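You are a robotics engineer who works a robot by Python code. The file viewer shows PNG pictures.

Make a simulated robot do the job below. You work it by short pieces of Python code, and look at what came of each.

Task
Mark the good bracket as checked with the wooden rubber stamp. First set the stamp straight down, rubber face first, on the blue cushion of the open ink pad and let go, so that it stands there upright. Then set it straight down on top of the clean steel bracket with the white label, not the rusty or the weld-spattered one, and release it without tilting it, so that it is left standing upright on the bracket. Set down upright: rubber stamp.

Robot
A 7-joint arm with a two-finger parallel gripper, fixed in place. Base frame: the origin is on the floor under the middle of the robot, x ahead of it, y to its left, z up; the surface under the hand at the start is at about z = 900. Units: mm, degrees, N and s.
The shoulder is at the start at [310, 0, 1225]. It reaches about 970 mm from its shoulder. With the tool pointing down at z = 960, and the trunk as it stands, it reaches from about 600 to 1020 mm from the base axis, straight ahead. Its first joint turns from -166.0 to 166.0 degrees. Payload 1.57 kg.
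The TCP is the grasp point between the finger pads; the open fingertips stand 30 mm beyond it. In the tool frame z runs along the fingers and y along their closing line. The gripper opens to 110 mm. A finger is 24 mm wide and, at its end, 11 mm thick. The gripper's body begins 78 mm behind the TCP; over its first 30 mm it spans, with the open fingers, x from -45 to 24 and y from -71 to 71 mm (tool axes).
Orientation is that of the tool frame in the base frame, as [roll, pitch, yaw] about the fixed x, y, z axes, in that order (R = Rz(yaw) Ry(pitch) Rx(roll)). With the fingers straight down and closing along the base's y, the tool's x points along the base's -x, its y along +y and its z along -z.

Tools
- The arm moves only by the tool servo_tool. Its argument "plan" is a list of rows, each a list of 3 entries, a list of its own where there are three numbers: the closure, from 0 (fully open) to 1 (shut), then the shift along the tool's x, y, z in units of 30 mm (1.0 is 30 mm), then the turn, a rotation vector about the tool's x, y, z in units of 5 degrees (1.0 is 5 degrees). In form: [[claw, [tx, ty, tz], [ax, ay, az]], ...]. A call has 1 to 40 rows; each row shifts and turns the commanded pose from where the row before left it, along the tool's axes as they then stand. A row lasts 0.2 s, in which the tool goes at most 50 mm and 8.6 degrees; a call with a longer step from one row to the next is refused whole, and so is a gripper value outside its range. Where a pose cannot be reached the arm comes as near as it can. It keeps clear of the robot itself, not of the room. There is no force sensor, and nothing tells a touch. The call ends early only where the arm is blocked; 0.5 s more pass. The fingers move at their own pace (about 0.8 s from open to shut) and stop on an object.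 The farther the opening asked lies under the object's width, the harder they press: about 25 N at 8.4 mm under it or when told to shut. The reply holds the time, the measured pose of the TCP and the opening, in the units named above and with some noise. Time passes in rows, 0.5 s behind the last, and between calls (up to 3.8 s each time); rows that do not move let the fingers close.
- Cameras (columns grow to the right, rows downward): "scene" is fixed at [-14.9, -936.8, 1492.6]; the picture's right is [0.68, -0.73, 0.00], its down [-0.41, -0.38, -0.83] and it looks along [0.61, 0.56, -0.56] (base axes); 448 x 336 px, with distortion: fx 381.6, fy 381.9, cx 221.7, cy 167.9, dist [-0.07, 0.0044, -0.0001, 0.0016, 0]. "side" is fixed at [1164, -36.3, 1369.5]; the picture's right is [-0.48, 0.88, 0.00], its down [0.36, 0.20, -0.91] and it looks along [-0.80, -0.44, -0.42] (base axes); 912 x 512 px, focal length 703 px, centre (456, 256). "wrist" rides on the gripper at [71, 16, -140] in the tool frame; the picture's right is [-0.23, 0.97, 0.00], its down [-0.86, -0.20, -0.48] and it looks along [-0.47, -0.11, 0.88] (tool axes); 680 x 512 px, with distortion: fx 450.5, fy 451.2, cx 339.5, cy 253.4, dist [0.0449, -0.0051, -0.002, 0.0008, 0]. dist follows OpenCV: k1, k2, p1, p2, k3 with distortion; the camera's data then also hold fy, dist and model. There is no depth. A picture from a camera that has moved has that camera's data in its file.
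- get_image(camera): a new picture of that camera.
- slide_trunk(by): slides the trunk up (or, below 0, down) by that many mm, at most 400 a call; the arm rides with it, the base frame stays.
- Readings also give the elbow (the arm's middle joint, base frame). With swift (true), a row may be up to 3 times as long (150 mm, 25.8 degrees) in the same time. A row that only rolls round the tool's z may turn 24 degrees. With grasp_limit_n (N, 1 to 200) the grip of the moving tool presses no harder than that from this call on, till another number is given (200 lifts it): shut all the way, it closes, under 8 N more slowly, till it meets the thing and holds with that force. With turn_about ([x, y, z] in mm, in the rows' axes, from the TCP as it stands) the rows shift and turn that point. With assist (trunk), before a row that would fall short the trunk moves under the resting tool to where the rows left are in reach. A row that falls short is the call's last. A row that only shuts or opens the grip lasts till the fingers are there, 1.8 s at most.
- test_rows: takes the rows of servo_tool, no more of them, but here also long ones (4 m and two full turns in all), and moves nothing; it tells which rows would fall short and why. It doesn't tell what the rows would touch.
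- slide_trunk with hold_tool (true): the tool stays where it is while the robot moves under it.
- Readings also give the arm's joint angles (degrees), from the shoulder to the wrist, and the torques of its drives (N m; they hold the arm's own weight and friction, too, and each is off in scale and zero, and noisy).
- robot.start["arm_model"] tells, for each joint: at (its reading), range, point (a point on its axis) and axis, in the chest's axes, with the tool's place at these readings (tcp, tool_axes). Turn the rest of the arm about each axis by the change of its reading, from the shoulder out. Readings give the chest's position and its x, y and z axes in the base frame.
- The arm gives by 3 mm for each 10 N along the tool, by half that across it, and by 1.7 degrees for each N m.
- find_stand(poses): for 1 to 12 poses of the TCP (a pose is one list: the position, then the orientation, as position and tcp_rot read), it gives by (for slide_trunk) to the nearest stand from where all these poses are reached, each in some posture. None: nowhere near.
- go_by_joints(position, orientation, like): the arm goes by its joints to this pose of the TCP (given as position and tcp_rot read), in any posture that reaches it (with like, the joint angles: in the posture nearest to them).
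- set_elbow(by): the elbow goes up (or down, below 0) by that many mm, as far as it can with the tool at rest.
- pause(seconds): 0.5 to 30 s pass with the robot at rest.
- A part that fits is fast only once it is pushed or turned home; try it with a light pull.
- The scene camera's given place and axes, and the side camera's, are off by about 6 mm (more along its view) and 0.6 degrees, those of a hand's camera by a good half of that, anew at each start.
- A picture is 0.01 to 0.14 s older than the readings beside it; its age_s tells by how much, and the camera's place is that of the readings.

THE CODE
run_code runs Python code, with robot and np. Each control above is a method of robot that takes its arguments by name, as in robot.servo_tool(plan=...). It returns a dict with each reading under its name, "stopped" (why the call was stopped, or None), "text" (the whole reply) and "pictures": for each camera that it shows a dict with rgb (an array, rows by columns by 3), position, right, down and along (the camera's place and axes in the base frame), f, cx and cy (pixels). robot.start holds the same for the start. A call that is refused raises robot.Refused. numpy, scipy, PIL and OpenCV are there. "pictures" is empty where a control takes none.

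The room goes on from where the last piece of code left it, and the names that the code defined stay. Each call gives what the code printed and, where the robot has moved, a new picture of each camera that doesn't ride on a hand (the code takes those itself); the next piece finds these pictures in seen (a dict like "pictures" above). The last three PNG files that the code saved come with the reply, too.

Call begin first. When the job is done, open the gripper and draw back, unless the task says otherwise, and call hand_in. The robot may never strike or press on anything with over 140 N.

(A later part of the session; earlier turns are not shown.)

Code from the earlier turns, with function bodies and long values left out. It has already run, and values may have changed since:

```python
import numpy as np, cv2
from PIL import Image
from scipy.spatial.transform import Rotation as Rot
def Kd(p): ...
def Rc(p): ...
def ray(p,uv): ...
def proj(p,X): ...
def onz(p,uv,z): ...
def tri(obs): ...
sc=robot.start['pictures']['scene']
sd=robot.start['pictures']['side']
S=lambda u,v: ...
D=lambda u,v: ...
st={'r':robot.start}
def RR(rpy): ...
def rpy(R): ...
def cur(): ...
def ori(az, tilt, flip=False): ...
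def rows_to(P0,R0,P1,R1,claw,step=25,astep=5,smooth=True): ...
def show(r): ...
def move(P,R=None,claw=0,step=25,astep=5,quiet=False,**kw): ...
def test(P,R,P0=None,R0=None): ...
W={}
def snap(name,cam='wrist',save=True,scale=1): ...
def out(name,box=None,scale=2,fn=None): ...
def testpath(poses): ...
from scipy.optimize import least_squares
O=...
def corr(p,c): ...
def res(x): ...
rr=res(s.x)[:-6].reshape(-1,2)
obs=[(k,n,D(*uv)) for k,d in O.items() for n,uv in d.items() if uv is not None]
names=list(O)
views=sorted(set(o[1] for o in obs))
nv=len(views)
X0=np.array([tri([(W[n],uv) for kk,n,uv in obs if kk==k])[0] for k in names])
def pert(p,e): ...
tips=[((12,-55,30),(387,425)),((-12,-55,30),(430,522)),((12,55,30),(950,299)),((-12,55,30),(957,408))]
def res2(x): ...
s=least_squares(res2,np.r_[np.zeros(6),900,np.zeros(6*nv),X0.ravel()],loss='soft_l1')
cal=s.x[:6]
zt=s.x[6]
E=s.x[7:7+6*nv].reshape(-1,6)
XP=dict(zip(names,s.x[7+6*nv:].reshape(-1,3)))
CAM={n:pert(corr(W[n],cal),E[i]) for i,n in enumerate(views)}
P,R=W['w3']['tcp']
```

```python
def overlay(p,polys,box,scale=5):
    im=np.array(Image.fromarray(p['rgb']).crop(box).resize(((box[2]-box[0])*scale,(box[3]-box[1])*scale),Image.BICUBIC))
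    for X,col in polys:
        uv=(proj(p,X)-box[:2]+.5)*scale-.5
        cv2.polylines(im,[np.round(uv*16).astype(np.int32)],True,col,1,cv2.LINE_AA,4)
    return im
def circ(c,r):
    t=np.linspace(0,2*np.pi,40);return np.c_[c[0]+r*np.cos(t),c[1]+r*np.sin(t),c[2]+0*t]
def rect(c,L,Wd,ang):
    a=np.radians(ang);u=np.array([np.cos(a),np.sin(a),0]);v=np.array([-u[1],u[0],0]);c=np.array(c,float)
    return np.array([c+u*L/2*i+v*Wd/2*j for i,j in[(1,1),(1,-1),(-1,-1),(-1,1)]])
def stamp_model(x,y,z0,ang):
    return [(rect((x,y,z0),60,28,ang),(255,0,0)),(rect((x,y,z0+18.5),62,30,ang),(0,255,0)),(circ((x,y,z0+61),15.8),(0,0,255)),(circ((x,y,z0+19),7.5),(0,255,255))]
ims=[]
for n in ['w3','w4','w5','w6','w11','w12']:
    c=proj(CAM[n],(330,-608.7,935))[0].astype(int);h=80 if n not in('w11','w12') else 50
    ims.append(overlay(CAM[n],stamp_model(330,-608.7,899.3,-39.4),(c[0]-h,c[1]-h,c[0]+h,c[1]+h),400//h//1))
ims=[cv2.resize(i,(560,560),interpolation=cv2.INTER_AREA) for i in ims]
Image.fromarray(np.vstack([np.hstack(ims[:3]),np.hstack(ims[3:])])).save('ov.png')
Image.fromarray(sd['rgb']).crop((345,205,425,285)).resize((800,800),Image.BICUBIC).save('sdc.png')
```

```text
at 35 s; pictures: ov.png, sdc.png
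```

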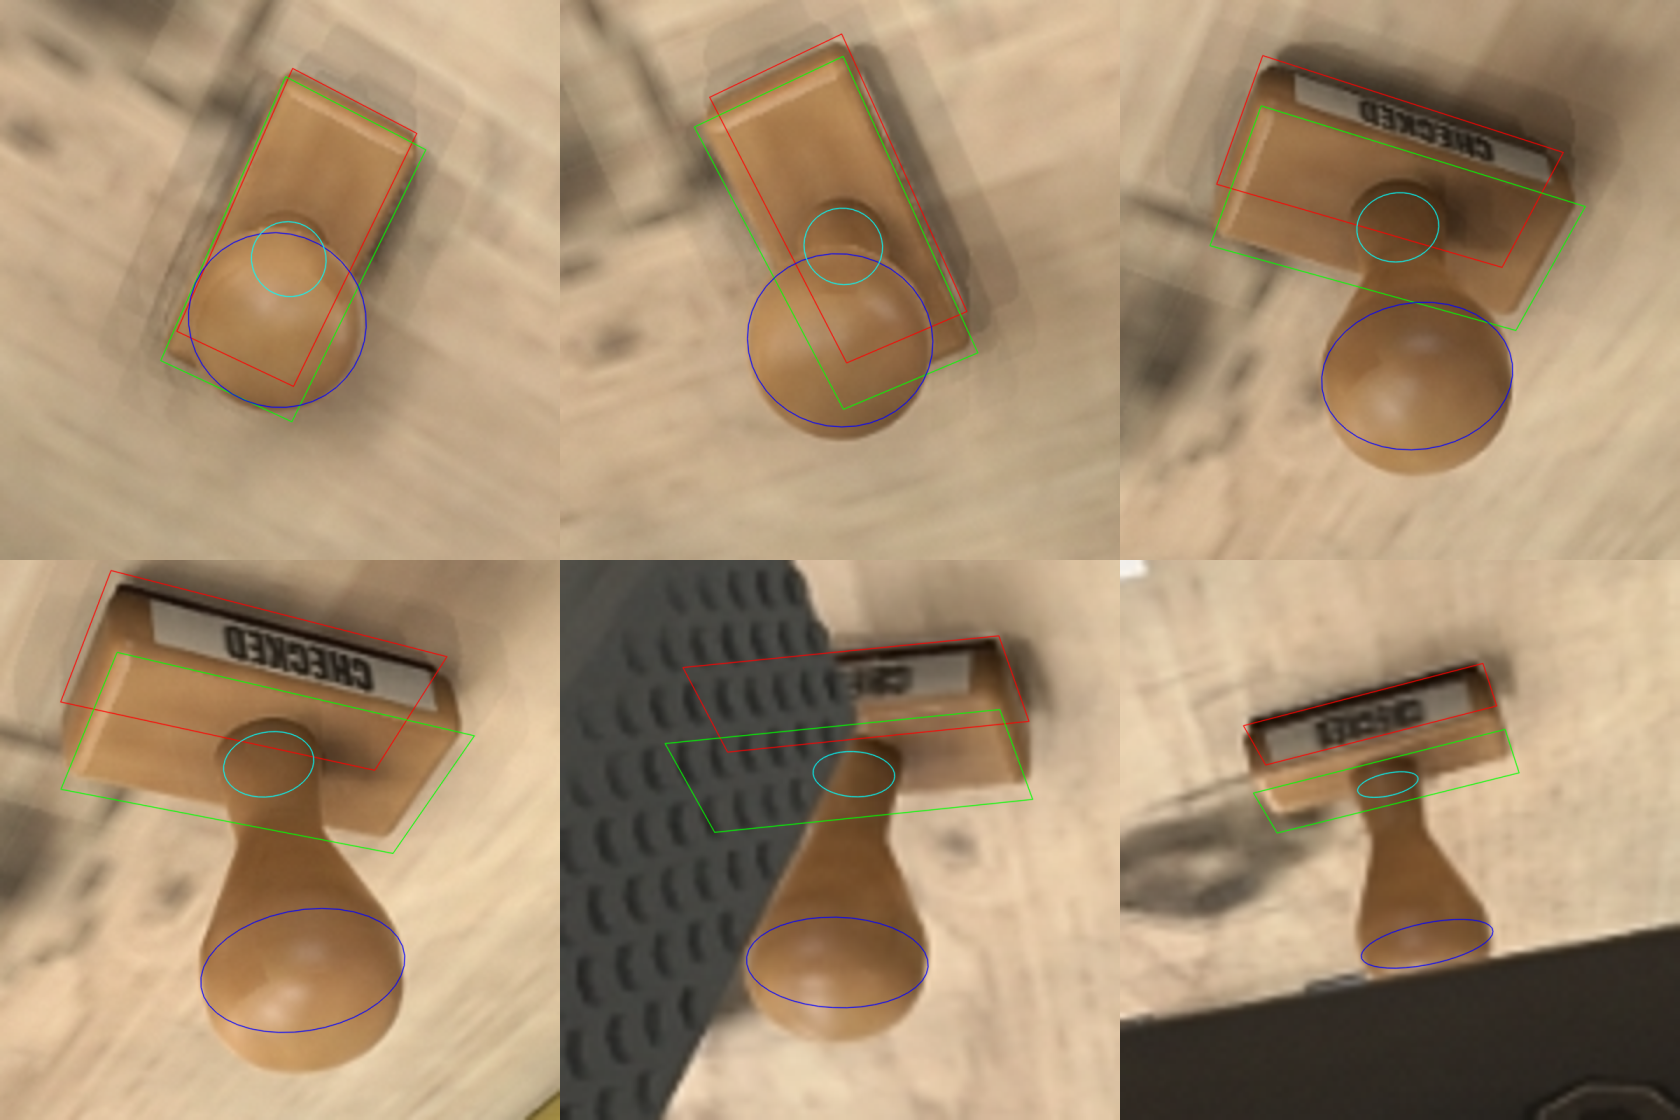

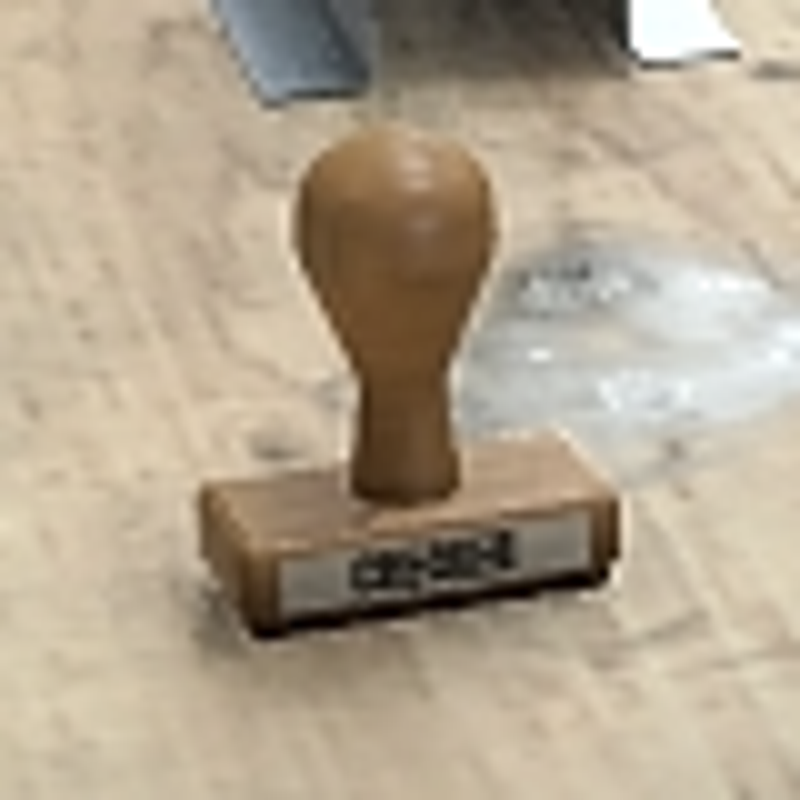

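```python
T=36
KN=np.array([329.9,-608.7,960.3]); OFF=np.array([0,0,5.])
PADC=np.array([582.9,-752.6,913.3]); BRC=np.array([594.8,-289.1,939.3])
R1=ori(-96.1,T);R2=ori(-70,T);R3=ori(-137.15,T)
G1=KN-R1@OFF; G2=PADC+[0,0,61]-R2@OFF; G3=BRC+[0,0,61]-R3@OFF
up=np.array([0,0,1.])
testpath([((470,-470,1110),ori(-112,T)),(G1-R1[:,2]*60,R1),(G1,R1),(G1+up*90,R1),(G2+up*80,R2),(G2,R2),(G2+up*90,R2),(G3+up*70,R3),(G3,R3),(G3-R3[:,2]*90,R3)])
move((470,-470,1110),ori(-112,T),claw=0)
move(G1-R1[:,2]*60,R1,claw=.45)
def settle(P,R,claw,n=2,tol=.4):
    for i in range(n):
        P0,R0=cur()
        if np.linalg.norm(P0-P)<tol and np.degrees(Rot.from_matrix(R0.T@R).magnitude())<.2: break
        r=robot.servo_tool(plan=rows_to(P0,R0,P,R,claw)+[[claw,[0,0,0],[0,0,0]]]);st['r']=r
    show(st['r']);print('  err',cur()[0]-P)
settle(G1-R1[:,2]*60,R1,.45)
p=snap('a1',save=False)
def sm(x,y,z0,ang):
    return [(rect((x,y,z0),57,25,ang),(255,0,0)),(rect((x,y,z0+17),60,28,ang),(0,255,0)),(circ((x,y,z0+61),15.5),(0,0,255))]
Image.fromarray(overlay(corr(p,cal),sm(329.9,-608.7,899.3,-39.4),(180,20,500,340),3)).save('ov.png')
```

```text
19 every row is in reach
t 39.2 pos [471.1, -466.9, 1107.4] rot [-179.9, 36.2, 67.9] w 110.1 stop None
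   q [1.5, 88.7, 75.9, 124.4, -87.9, -67.3, -15.2] tq [-0.62, 16.33, -9.9, -2.63, 0.3, 0.86, 0.04] elb [689.7, -47.8, 1226.3] chest [310.4, -0.4, 1226.9]
t 41.9 pos [336.9, -571.0, 1012.2] rot [-179.9, 35.8, 84.2] w 60.5 stop None
   q [30.1, 84.7, 89.2, 119.1, -56.3, -72.4, -57.1] tq [-0.96, 17.07, -10.32, -1.56, 0.67, 0.58, 0.0] elb [619.1, -222.4, 1194.2] chest [308.8, 0.7, 1228.5]
t 43.2 pos [332.8, -570.5, 1012.1] rot [-179.8, 36.1, 84.1] w 60.5 stop None
   q [30.0, 84.5, 89.1, 119.6, -56.0, -72.4, -57.3] tq [0.13, 18.21, -10.86, -1.48, 0.61, 0.52, 0.11] elb [620.8, -222.7, 1192.3] chest [311.0, -0.2, 1227.5]
  err [-1.16  0.21 -0.79]
at 43 s; pictures: scene, side, ov.png
```

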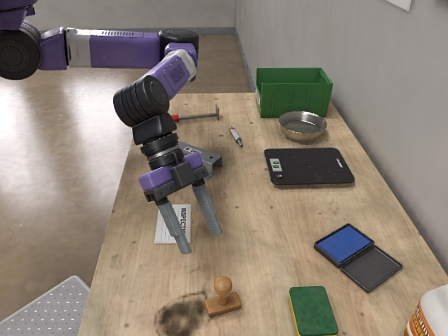

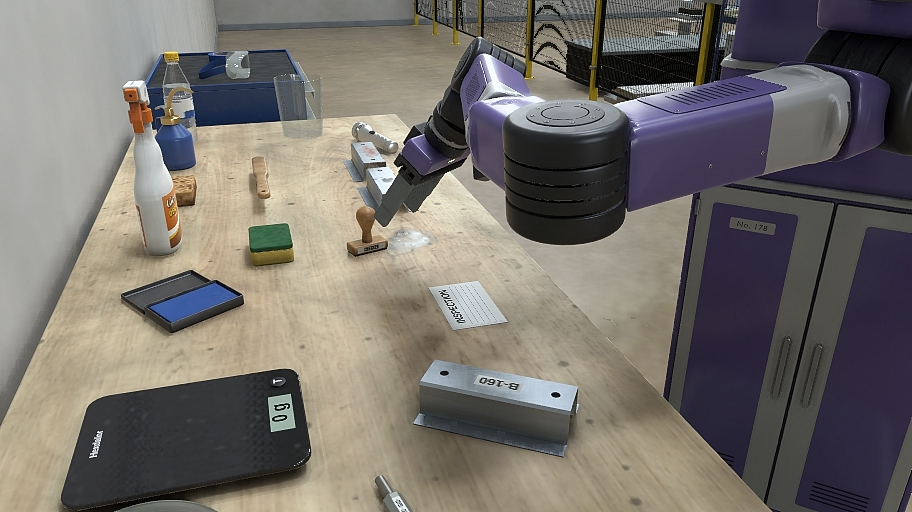

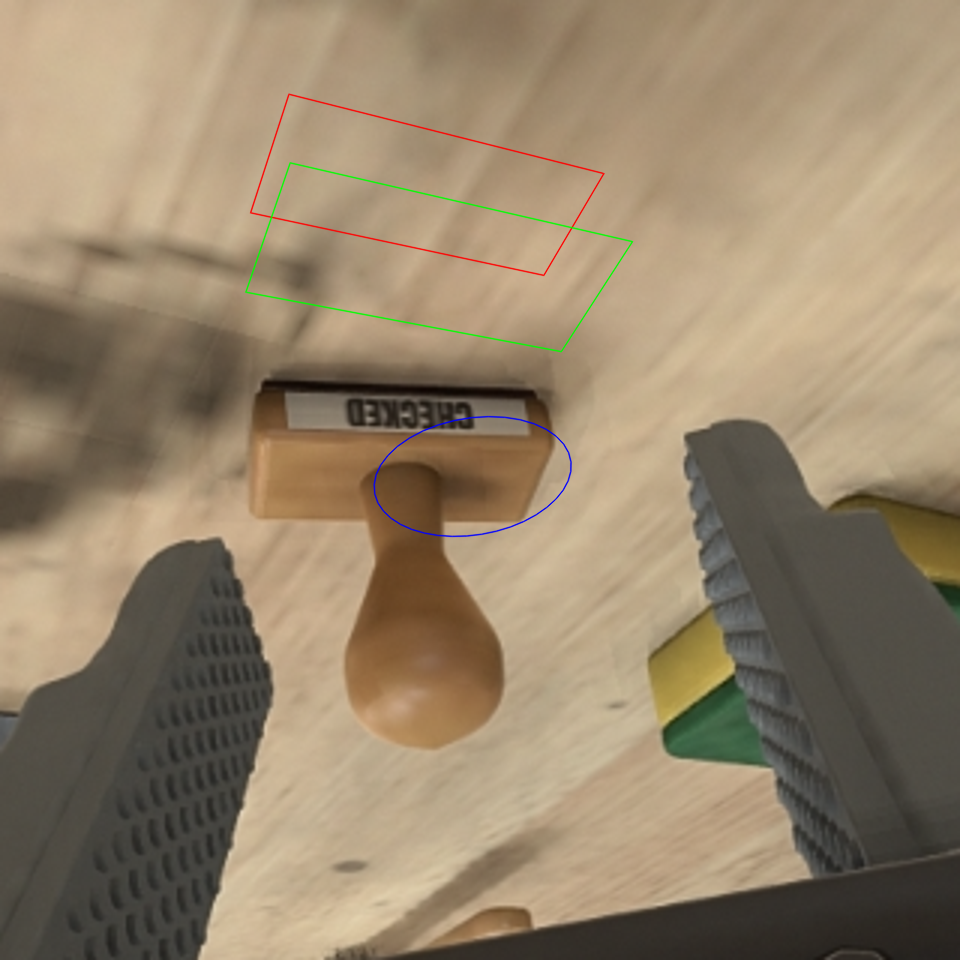

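```python
pc=corr(W['a1'],cal)
def ov2px(u,v,box,scale): return ((u+.5)/scale-.5+box[0],(v+.5)/scale-.5+box[1])
b=(180,20)
L={k:onz(pc,ov2px(*uv,b,3),z) for k,uv,z in [('sl1',(285,393),904.8),('sl2',(289,428),915.5),('sl3',(529,436),915.5),('sl4',(525,400),904.8),('knob',(424,668),960.3)]}
print(L)
for a,c in(('sl1','sl4'),('sl2','sl3')):
    d=L[c]-L[a];print(np.degrees(np.arctan2(d[1],d[0])),np.linalg.norm(d))
d=(L['sl4']+L['sl3']-L['sl1']-L['sl2'])/2;u=d/np.linalg.norm(d);n=np.array([u[1],-u[0],0])
m0=(XP['sl1']+XP['sl2']+XP['sl3']+XP['sl4'])/4;print('old label->centre',KN-m0)
print('centre',(L['sl1']+L['sl2']+L['sl3']+L['sl4'])/4+n*14)
a=robot.get_image(camera='side')['pictures']['side']['rgb'];a2=robot.get_image(camera='scene')['pictures']['scene']['rgb']
Image.fromarray(np.clip(np.abs(a.astype(int)-sd['rgb'])*3,0,255).astype(np.uint8)).save('d1.png')
Image.fromarray(np.clip(np.abs(a2.astype(int)-sc['rgb'])*3,0,255).astype(np.uint8)).resize((896,672)).save('d2.png')
r=robot.pause(seconds=2);st['r']=r;show(r)
p=snap('a2',save=False)
Image.fromarray(overlay(corr(p,cal),sm(*L['knob'][:2],899.3,np.degrees(np.arctan2(d[1],d[0]))),(180,20,500,340),3)).save('ov.png')
```

```text
{'sl1': array([ 288.23, -640.11,  904.8 ]), 'sl2': array([ 289.29, -637.8 ,  915.5 ]), 'sl3': array([ 331.99, -661.76,  915.5 ]), 'sl4': array([ 332.2 , -663.85,  904.8 ]), 'knob': array([ 302.98, -664.01,  960.3 ])}
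-28.359052353703127 49.96714396747758
-29.30074534356314 48.960162972326266
old label->centre [ -9.95 -12.14  50.14]
centre [ 303.68 -663.15  910.15]
t 45.2 pos [332.8, -570.6, 1012.2] rot [-179.8, 36.1, 84.1] w 60.5 stop None
   q [30.0, 84.5, 89.1, 119.6, -56.1, -72.4, -57.3] tq [-0.2, 17.83, -10.63, -1.26, 0.68, 0.56, 0.06] elb [620.8, -222.7, 1192.3] chest [311.0, -0.2, 1227.5]
at 45 s; pictures: scene, side, d1.png, d2.png, ov.png
```

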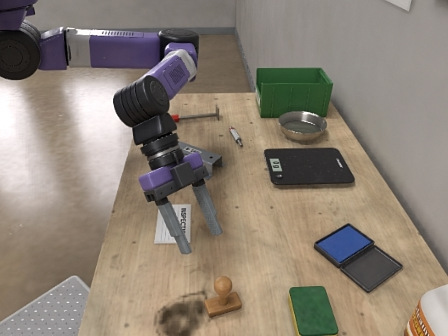

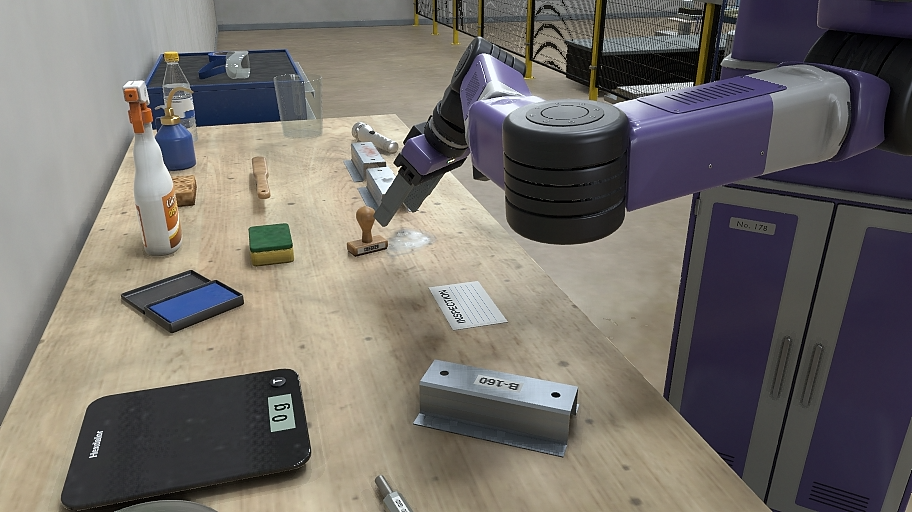

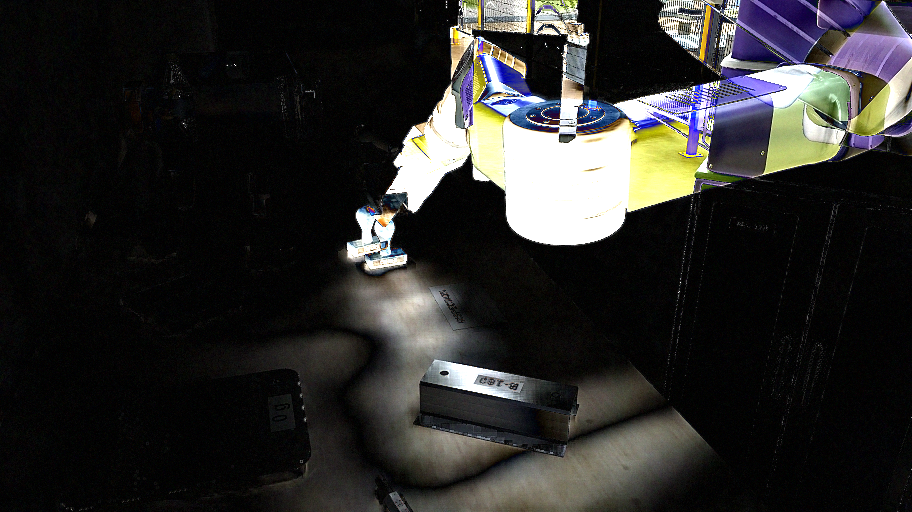

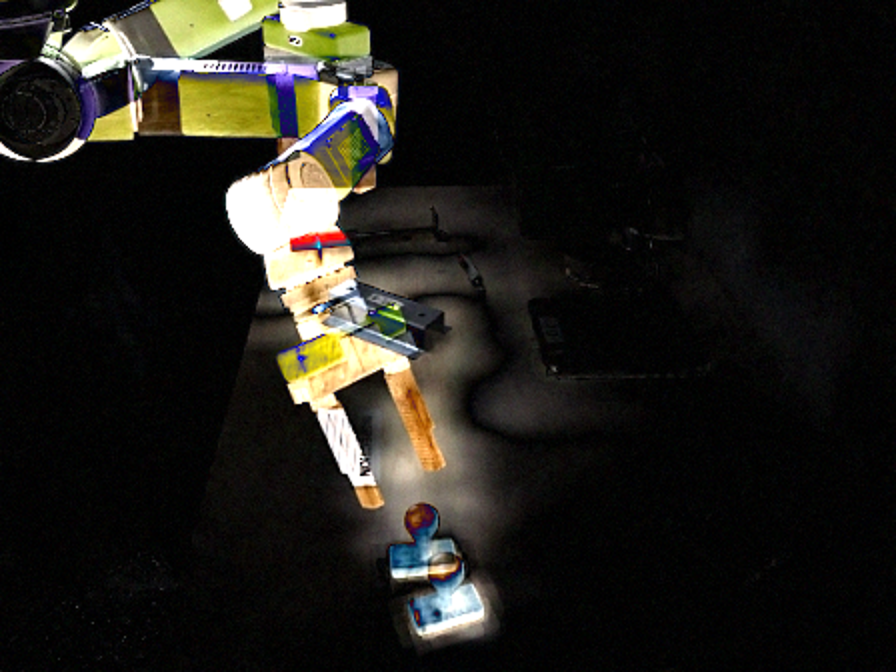

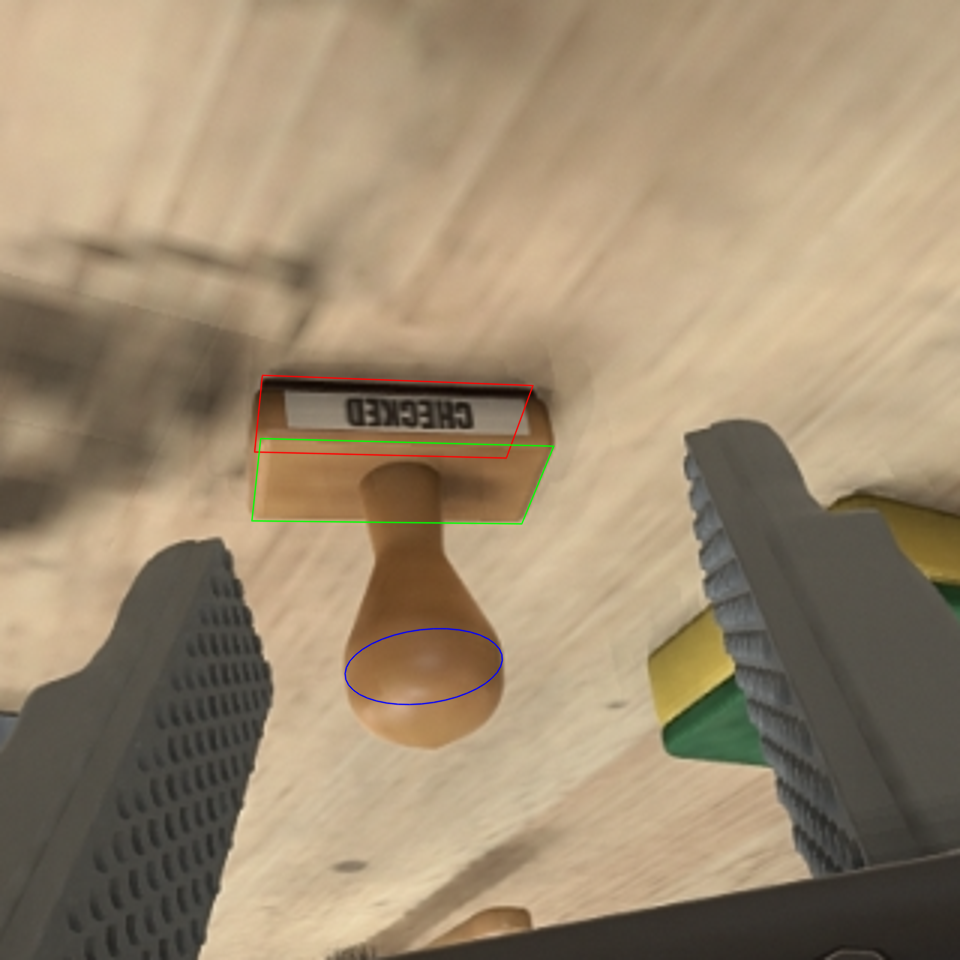

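```python
KN=np.array([303.2,-664.0,960.3]); SA=-28.8
R1=ori(-70-(-13.3-SA),T); G1=KN-R1@OFF
move(G1-R1[:,2]*55,R1,claw=.45,step=15,astep=3)
settle(G1-R1[:,2]*55,R1,.45)
p=snap('a3',save=False)
Image.fromarray(overlay(corr(p,cal),sm(*KN[:2],899.3,SA),(180,20,500,340),3)).save('ov.png')
```

```text
t 47.2 pos [300.0, -630.8, 1009.3] rot [179.9, 36.0, 94.4] w 60.5 stop None
   q [42.8, 85.4, 88.5, 107.7, -53.2, -77.9, -67.4] tq [-0.05, 19.41, -10.96, -1.72, 0.81, 0.39, 0.02] elb [563.7, -285.7, 1193.8] chest [310.3, -0.6, 1222.4]
t 48.5 pos [300.5, -628.8, 1008.5] rot [180.0, 35.9, 94.8] w 60.5 stop None
   q [42.7, 85.3, 88.5, 107.9, -52.9, -78.2, -68.0] tq [-0.21, 19.53, -10.95, -1.39, 0.75, 0.39, 0.09] elb [563.2, -284.8, 1193.2] chest [310.3, -0.6, 1222.4]
  err [ 0.07  0.04 -0.34]
at 49 s; pictures: scene, side, ov.png
```

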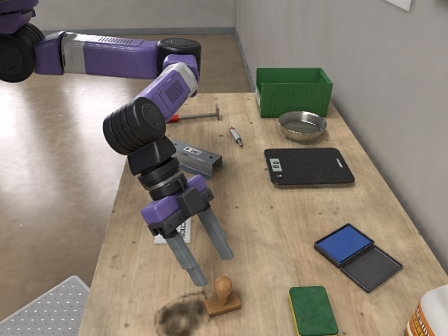

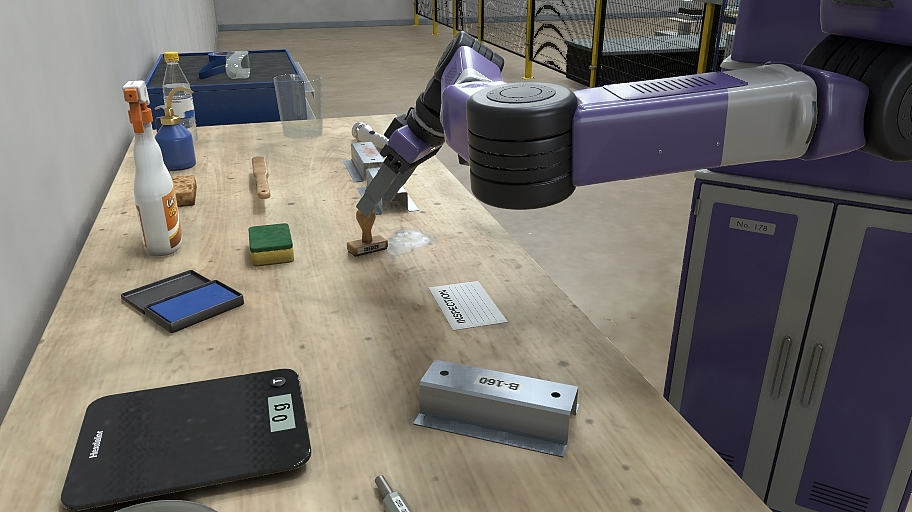

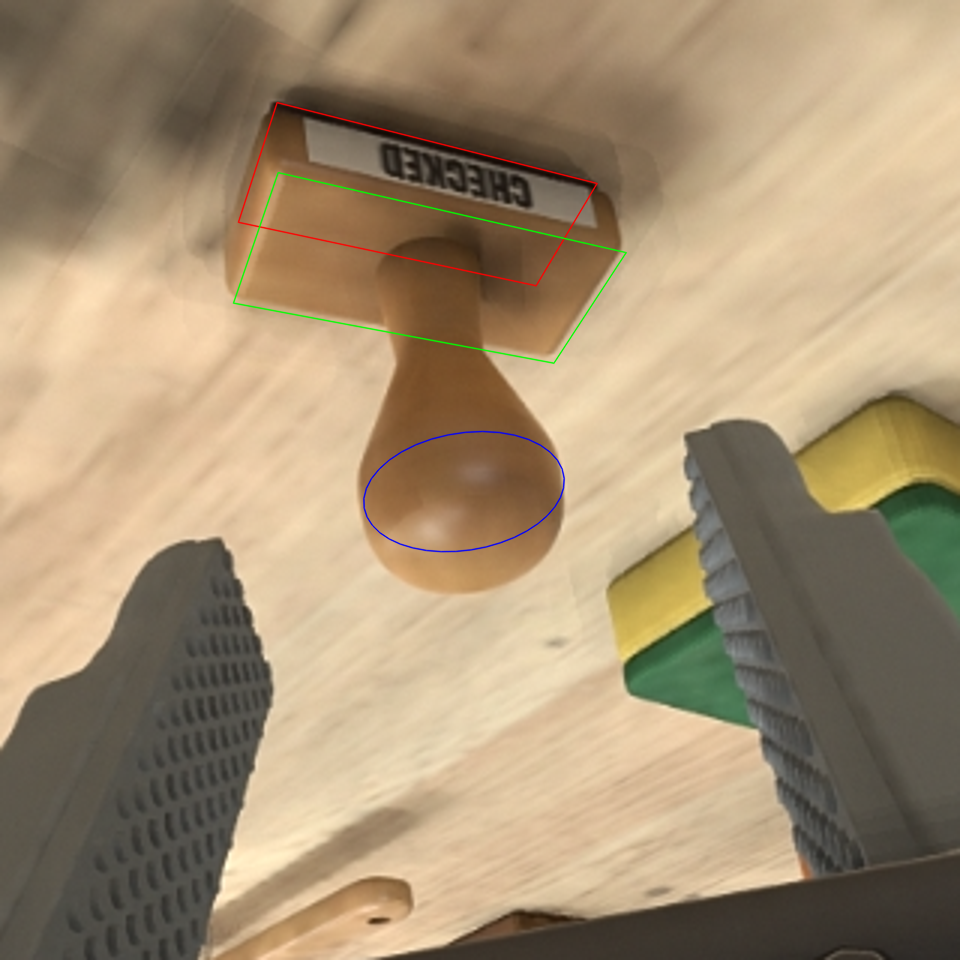

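```python
KN=np.array([302.3,-663.8,960.3]); G1=KN-R1@OFF
move(G1,R1,claw=.45,step=10,astep=3)
settle(G1,R1,.45)
p=snap('a4',save=False)
def toolpts(p,pts):
    P,R=p['tcp'];return np.array([P+R@np.array(t,float) for t in pts])
w=st['r']['grip_width']/2
Image.fromarray(overlay(corr(p,cal),sm(*KN[:2],899.3,SA)+[(toolpts(p,[(0,-w,5),(0,w,5)]),(255,255,0)),(toolpts(p,[(12,-w,30),(12,w,30),(-12,w,30),(-12,-w,30)]),(255,0,255)),(toolpts(p,[(0,0,-5),(0,0,30)]),(255,255,0))],(160,0,540,380),3)).save('ov.png')
```

```text
t 50.8 pos [301.4, -659.7, 964.9] rot [-180.0, 35.9, 94.3] w 60.5 stop None
   q [45.3, 82.2, 91.5, 100.2, -50.0, -73.0, -64.9] tq [0.12, 20.04, -10.79, -0.59, 0.83, 0.41, 0.05] elb [546.8, -293.5, 1167.7] chest [310.7, -0.4, 1220.8]
t 51.8 pos [301.0, -660.7, 966.7] rot [-179.5, 36.0, 95.2] w 60.5 stop None
   q [45.4, 82.0, 91.2, 100.3, -49.7, -73.1, -65.6] tq [0.07, 20.2, -10.94, -0.9, 0.77, 0.38, 0.03] elb [546.6, -297.5, 1169.5] chest [310.7, -0.4, 1220.8]
  err [-1.07  0.17  2.35]
at 52 s; pictures: scene, side, ov.png
```

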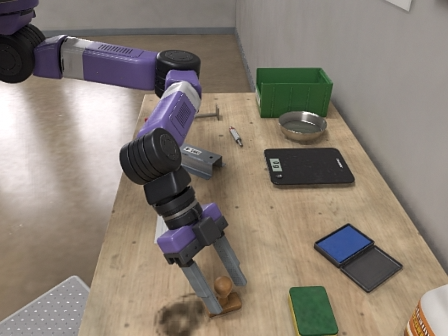

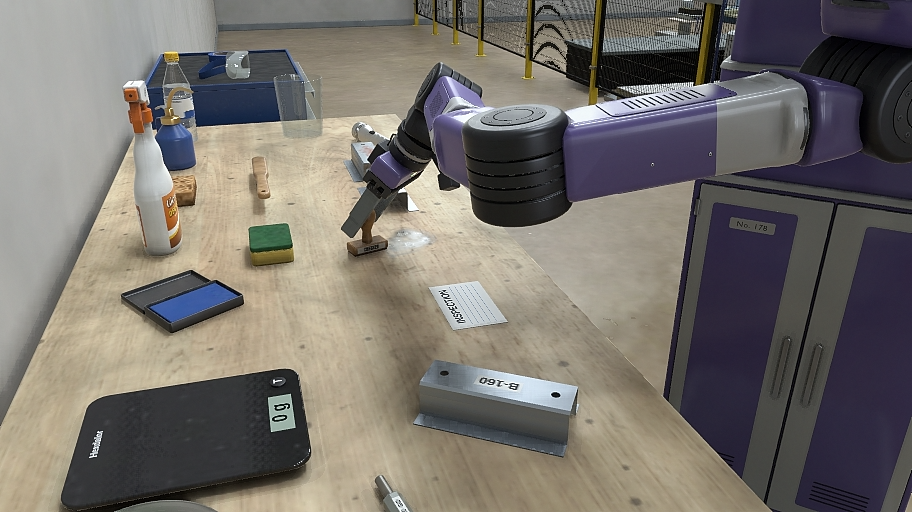

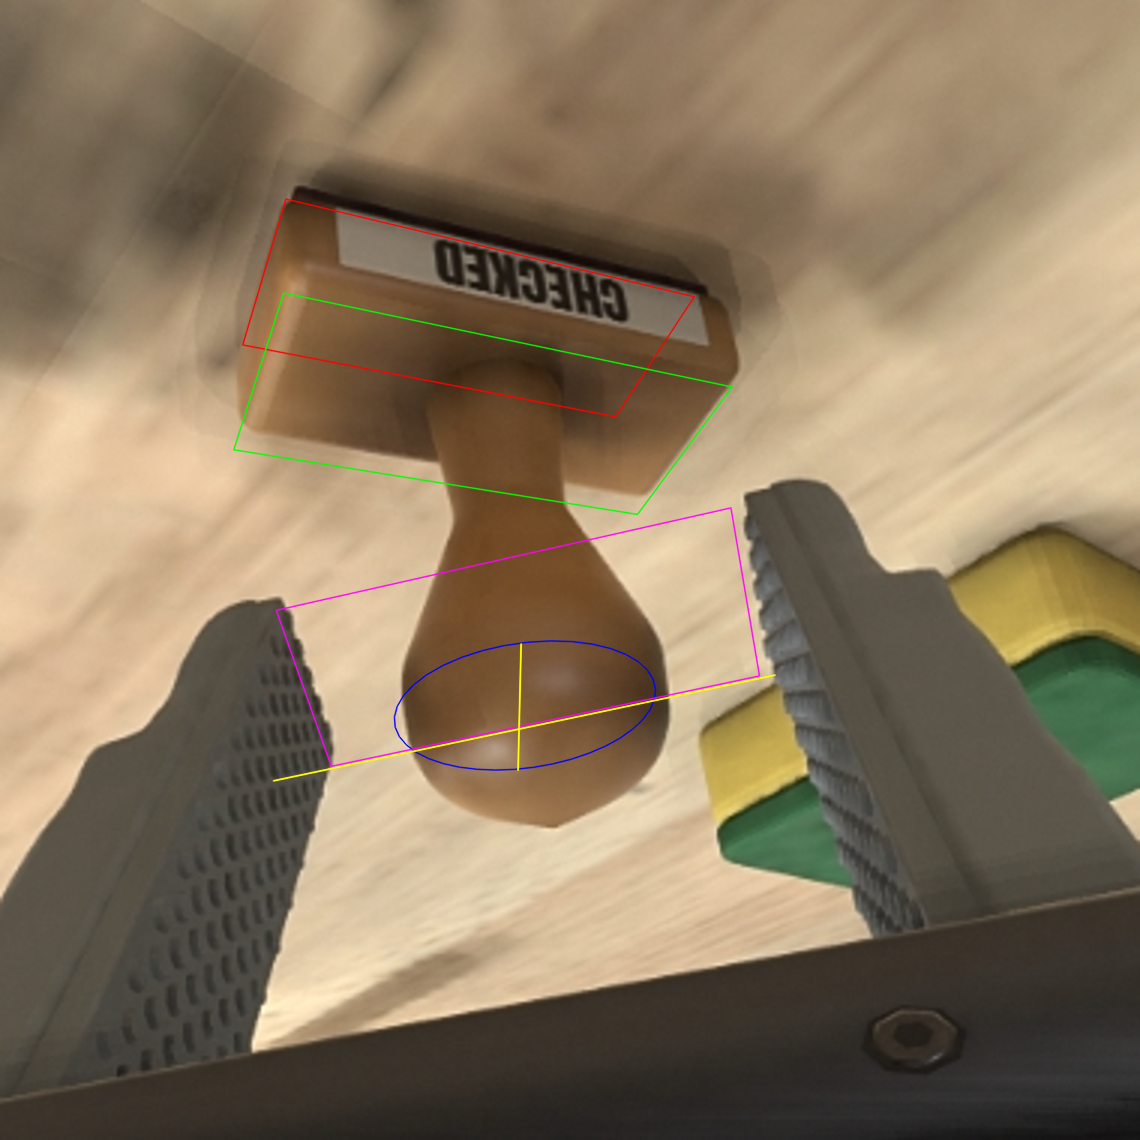

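```python
def rest(t=.6):
    r=robot.pause(seconds=t);st['r']=r;return r
def rel(d,claw,n=1,rv=(0,0,0),wait=.6,**kw):
    P0,R0=cur(); d=np.array(d,float)
    rows=[[claw,(R0.T@d/n/30).tolist(),(R0.T@np.array(rv,float)/n/5).tolist()]]*n
    r=robot.servo_tool(plan=rows,**kw);st['r']=r
    if r['stopped']: print(r['text'])
    if wait: rest(wait)
    show(st['r'])
show(rest(1))
rel((0,0,-2),.45,n=2)
print(cur()[0]-G1)
p=snap('a5',save=False)
Image.fromarray(overlay(corr(p,cal),sm(*KN[:2],899.3,SA)+[(toolpts(p,[(0,-w,5),(0,w,5)]),(255,255,0)),(toolpts(p,[(12,-w,30),(12,w,30),(-12,w,30),(-12,-w,30)]),(255,0,255)),(toolpts(p,[(0,0,-5),(0,0,30)]),(255,255,0))],(160,0,540,380),3)).save('ov.png')
```

```text
t 52.8 pos [301.0, -660.6, 966.5] rot [-179.5, 36.0, 95.1] w 60.5 stop None
   q [45.4, 82.0, 91.2, 100.3, -49.7, -73.1, -65.6] tq [-0.25, 20.27, -10.94, -0.71, 0.71, 0.44, 0.06] elb [546.6, -297.5, 1169.5] chest [310.7, -0.4, 1220.8]
t 54.1 pos [301.1, -660.7, 964.1] rot [-179.5, 36.0, 95.1] w 60.5 stop None
   q [45.4, 81.8, 91.3, 100.3, -49.4, -73.1, -65.6] tq [-0.31, 20.31, -10.88, -0.72, 0.69, 0.47, 0.1] elb [549.9, -294.6, 1165.1] chest [310.7, -0.4, 1220.8]
[-0.97  0.17 -0.25]
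at 54 s; pictures: scene, side, ov.png
```

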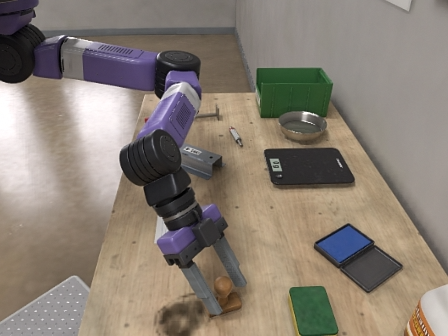

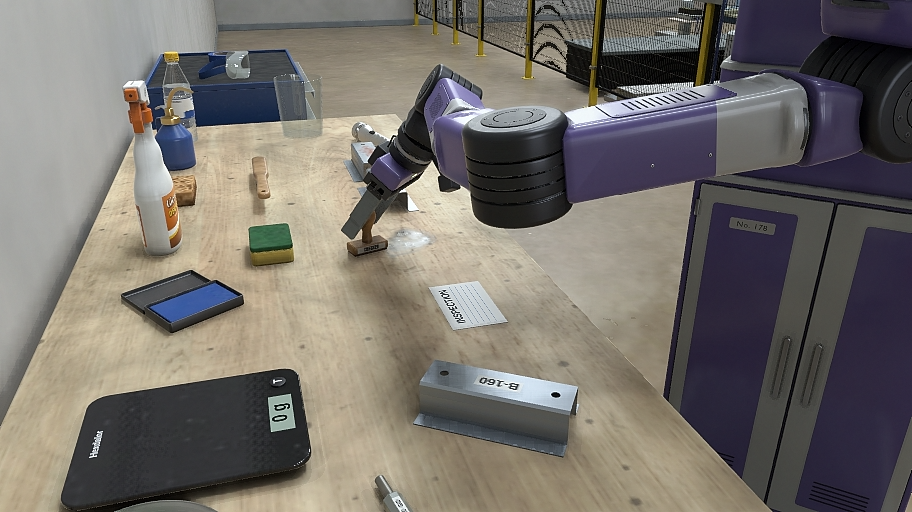

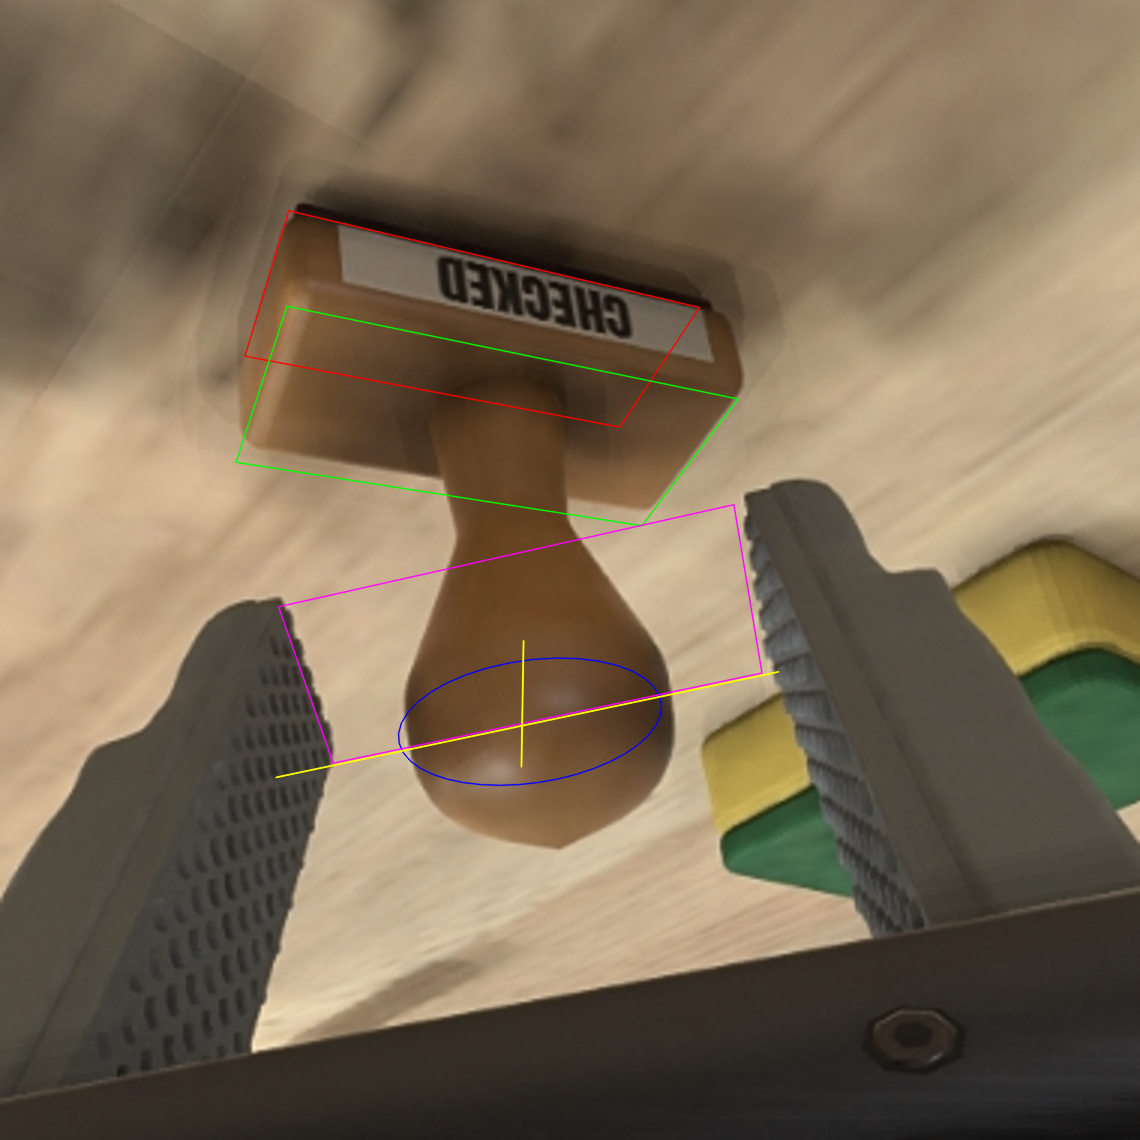

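```python
rel(cur()[1][:,1]*1.2,.6,n=2)
p=snap('a6',save=False)
Z=[0,0,0]
r=robot.servo_tool(plan=[[.65,Z,Z],[.69,Z,Z],[.73,Z,Z],[.77,Z,Z],[.82,Z,Z],[1,Z,Z],[1,Z,Z]],grasp_limit_n=20);st['r']=r;show(r)
show(rest(.8))
p=snap('a7',save=False)
def pair(a,b,box=(200,20,480,340),scale=3,fn='pair.png'):
    ims=[np.array(Image.fromarray(W[n]['rgb']).crop(box).resize(((box[2]-box[0])*scale,(box[3]-box[1])*scale),Image.BICUBIC)) for n in (a,b)]
    Image.fromarray(np.hstack(ims)).save(fn)
pair('a6','a7')
```

```text
t 55.5 pos [303.0, -661.9, 963.8] rot [-179.5, 36.1, 95.2] w 44.4 stop None
   q [45.3, 81.8, 91.3, 100.0, -49.6, -72.9, -65.3] tq [-0.26, 20.46, -10.95, -0.85, 0.72, 0.46, 0.08] elb [549.8, -294.2, 1166.4] chest [310.7, -0.4, 1220.8]
t 57.7 pos [302.5, -661.7, 963.8] rot [-179.7, 36.0, 95.1] w 30.1 stop None
   q [45.4, 81.8, 91.3, 100.1, -49.4, -73.1, -65.4] tq [-0.13, 20.52, -11.03, -0.67, 0.76, 0.48, 0.07] elb [547.6, -295.3, 1165.0] chest [310.7, -0.4, 1220.8]
t 58.5 pos [303.4, -662.2, 964.0] rot [-179.7, 36.0, 95.1] w 30.1 stop None
   q [45.4, 81.8, 91.3, 100.1, -49.4, -73.1, -65.4] tq [-0.15, 20.49, -11.11, -0.78, 0.78, 0.5, 0.07] elb [547.6, -295.3, 1165.0] chest [310.7, -0.4, 1220.8]
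at 59 s; pictures: scene, side, pair.png
```

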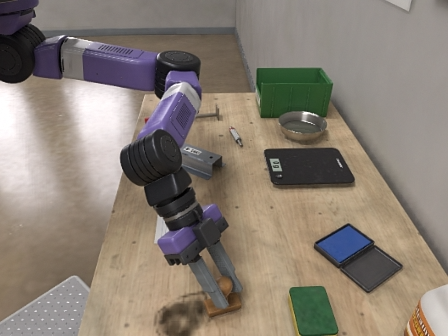

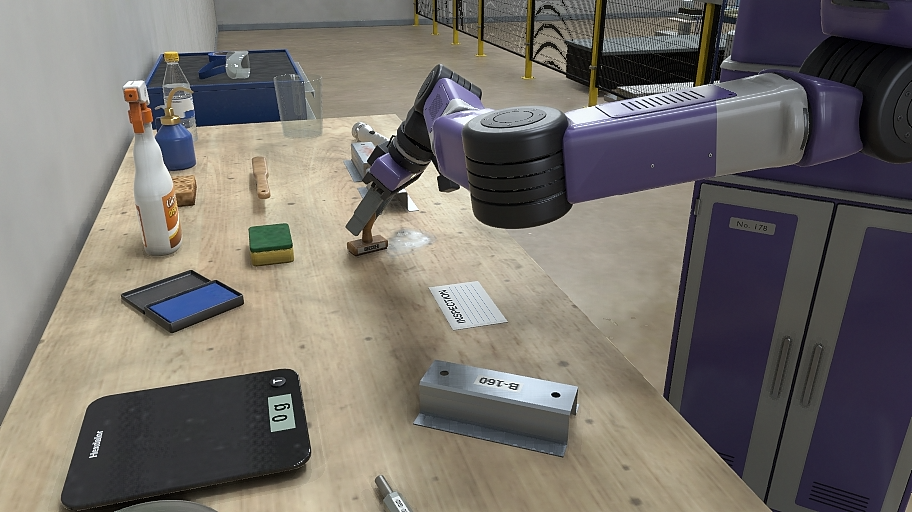

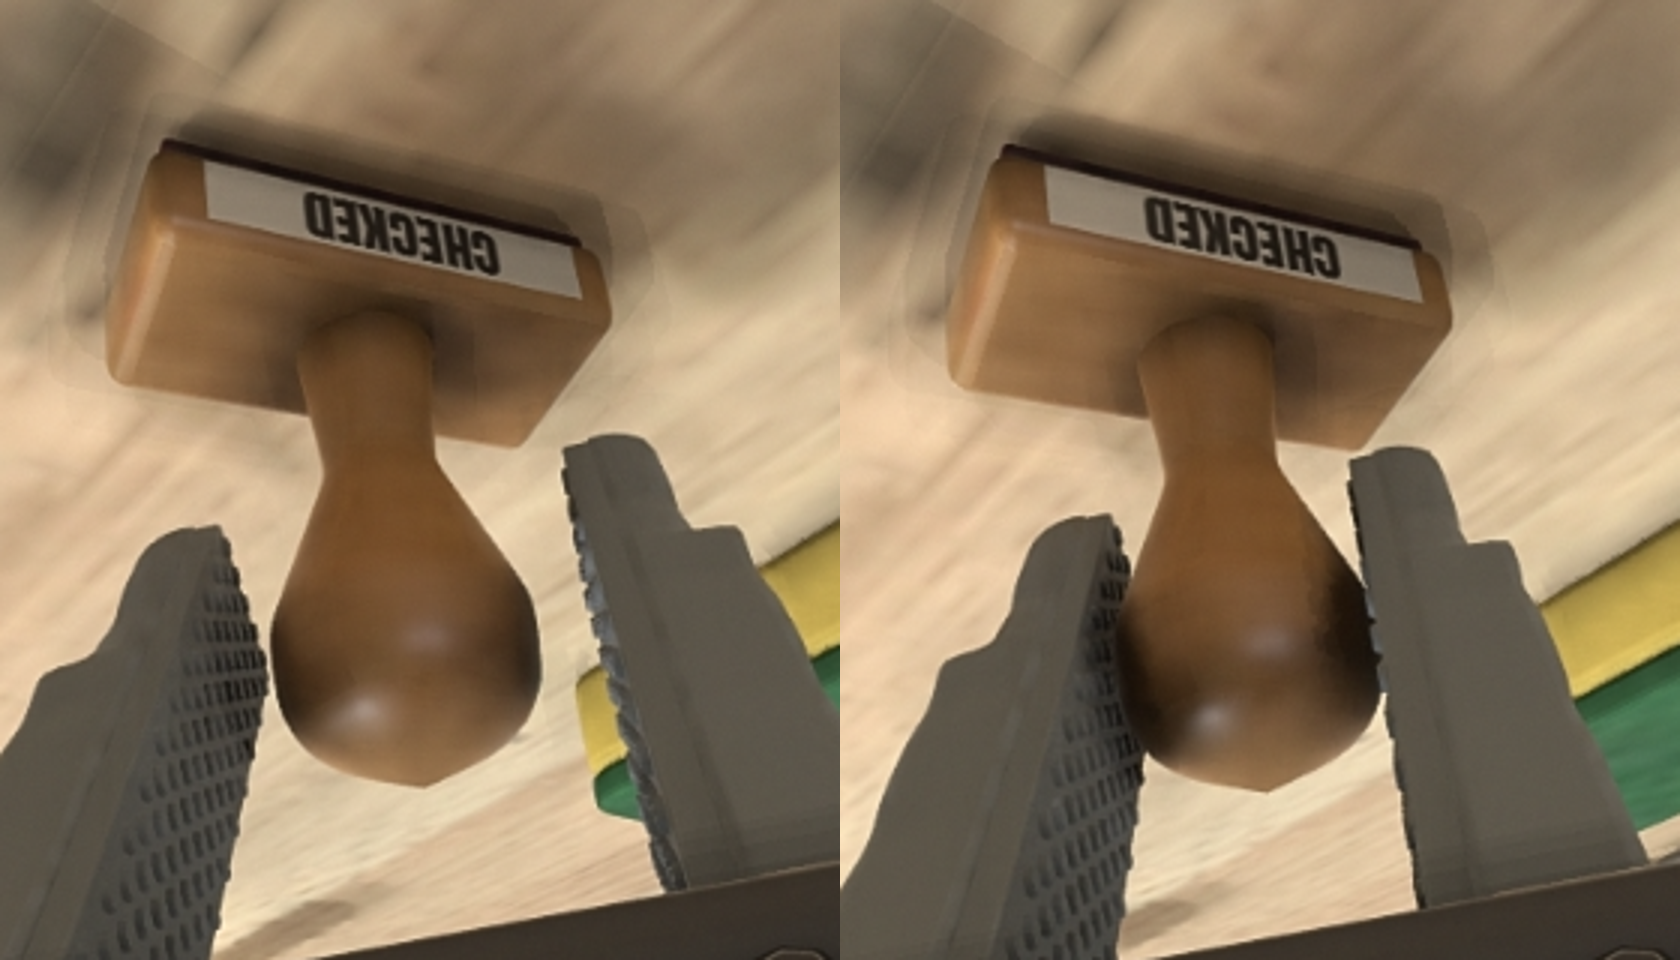

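```python
Pg,Rg=cur(); Pg=np.array([303.0,-662,963.9])
KN=np.array([303.4,-663.5,960.3])
kt=Rg.T@(KN-Pg); ut=Rg.T@up; print('knob in tool',kt)
rel((0,0,12),1,n=4,wait=0)
move(Pg+up*85,Rg,claw=1,step=15)
show(rest())
snap('a8',save=False);pair('a7','a8')
```

```text
knob in tool [0.88 0.29 3.81]
t 59.8 pos [304.2, -660.2, 976.7] rot [-179.7, 36.0, 95.1] w 30.1 stop None
   q [45.1, 82.3, 91.0, 100.3, -50.1, -73.3, -65.1] tq [0.36, 21.08, -11.52, -1.01, 0.76, 0.39, 0.04] elb [549.4, -292.3, 1173.8] chest [310.4, -1.4, 1227.0]
t 61.9 pos [302.1, -663.5, 1048.9] rot [-179.7, 36.0, 95.0] w 30.1 stop None
   q [45.9, 88.1, 85.1, 100.3, -57.3, -77.6, -63.0] tq [0.43, 21.02, -11.72, -1.95, 0.71, 0.42, 0.07] elb [550.3, -303.4, 1215.1] chest [309.9, -0.9, 1225.2]
t 62.5 pos [301.8, -663.7, 1049.4] rot [-179.7, 36.0, 95.1] w 30.1 stop None
   q [45.9, 88.1, 85.0, 100.3, -57.4, -77.6, -63.1] tq [-0.26, 20.65, -11.04, -1.7, 0.78, 0.54, 0.09] elb [550.3, -303.4, 1215.1] chest [309.9, -0.9, 1225.2]
at 62 s; pictures: scene, side, pair.png
```

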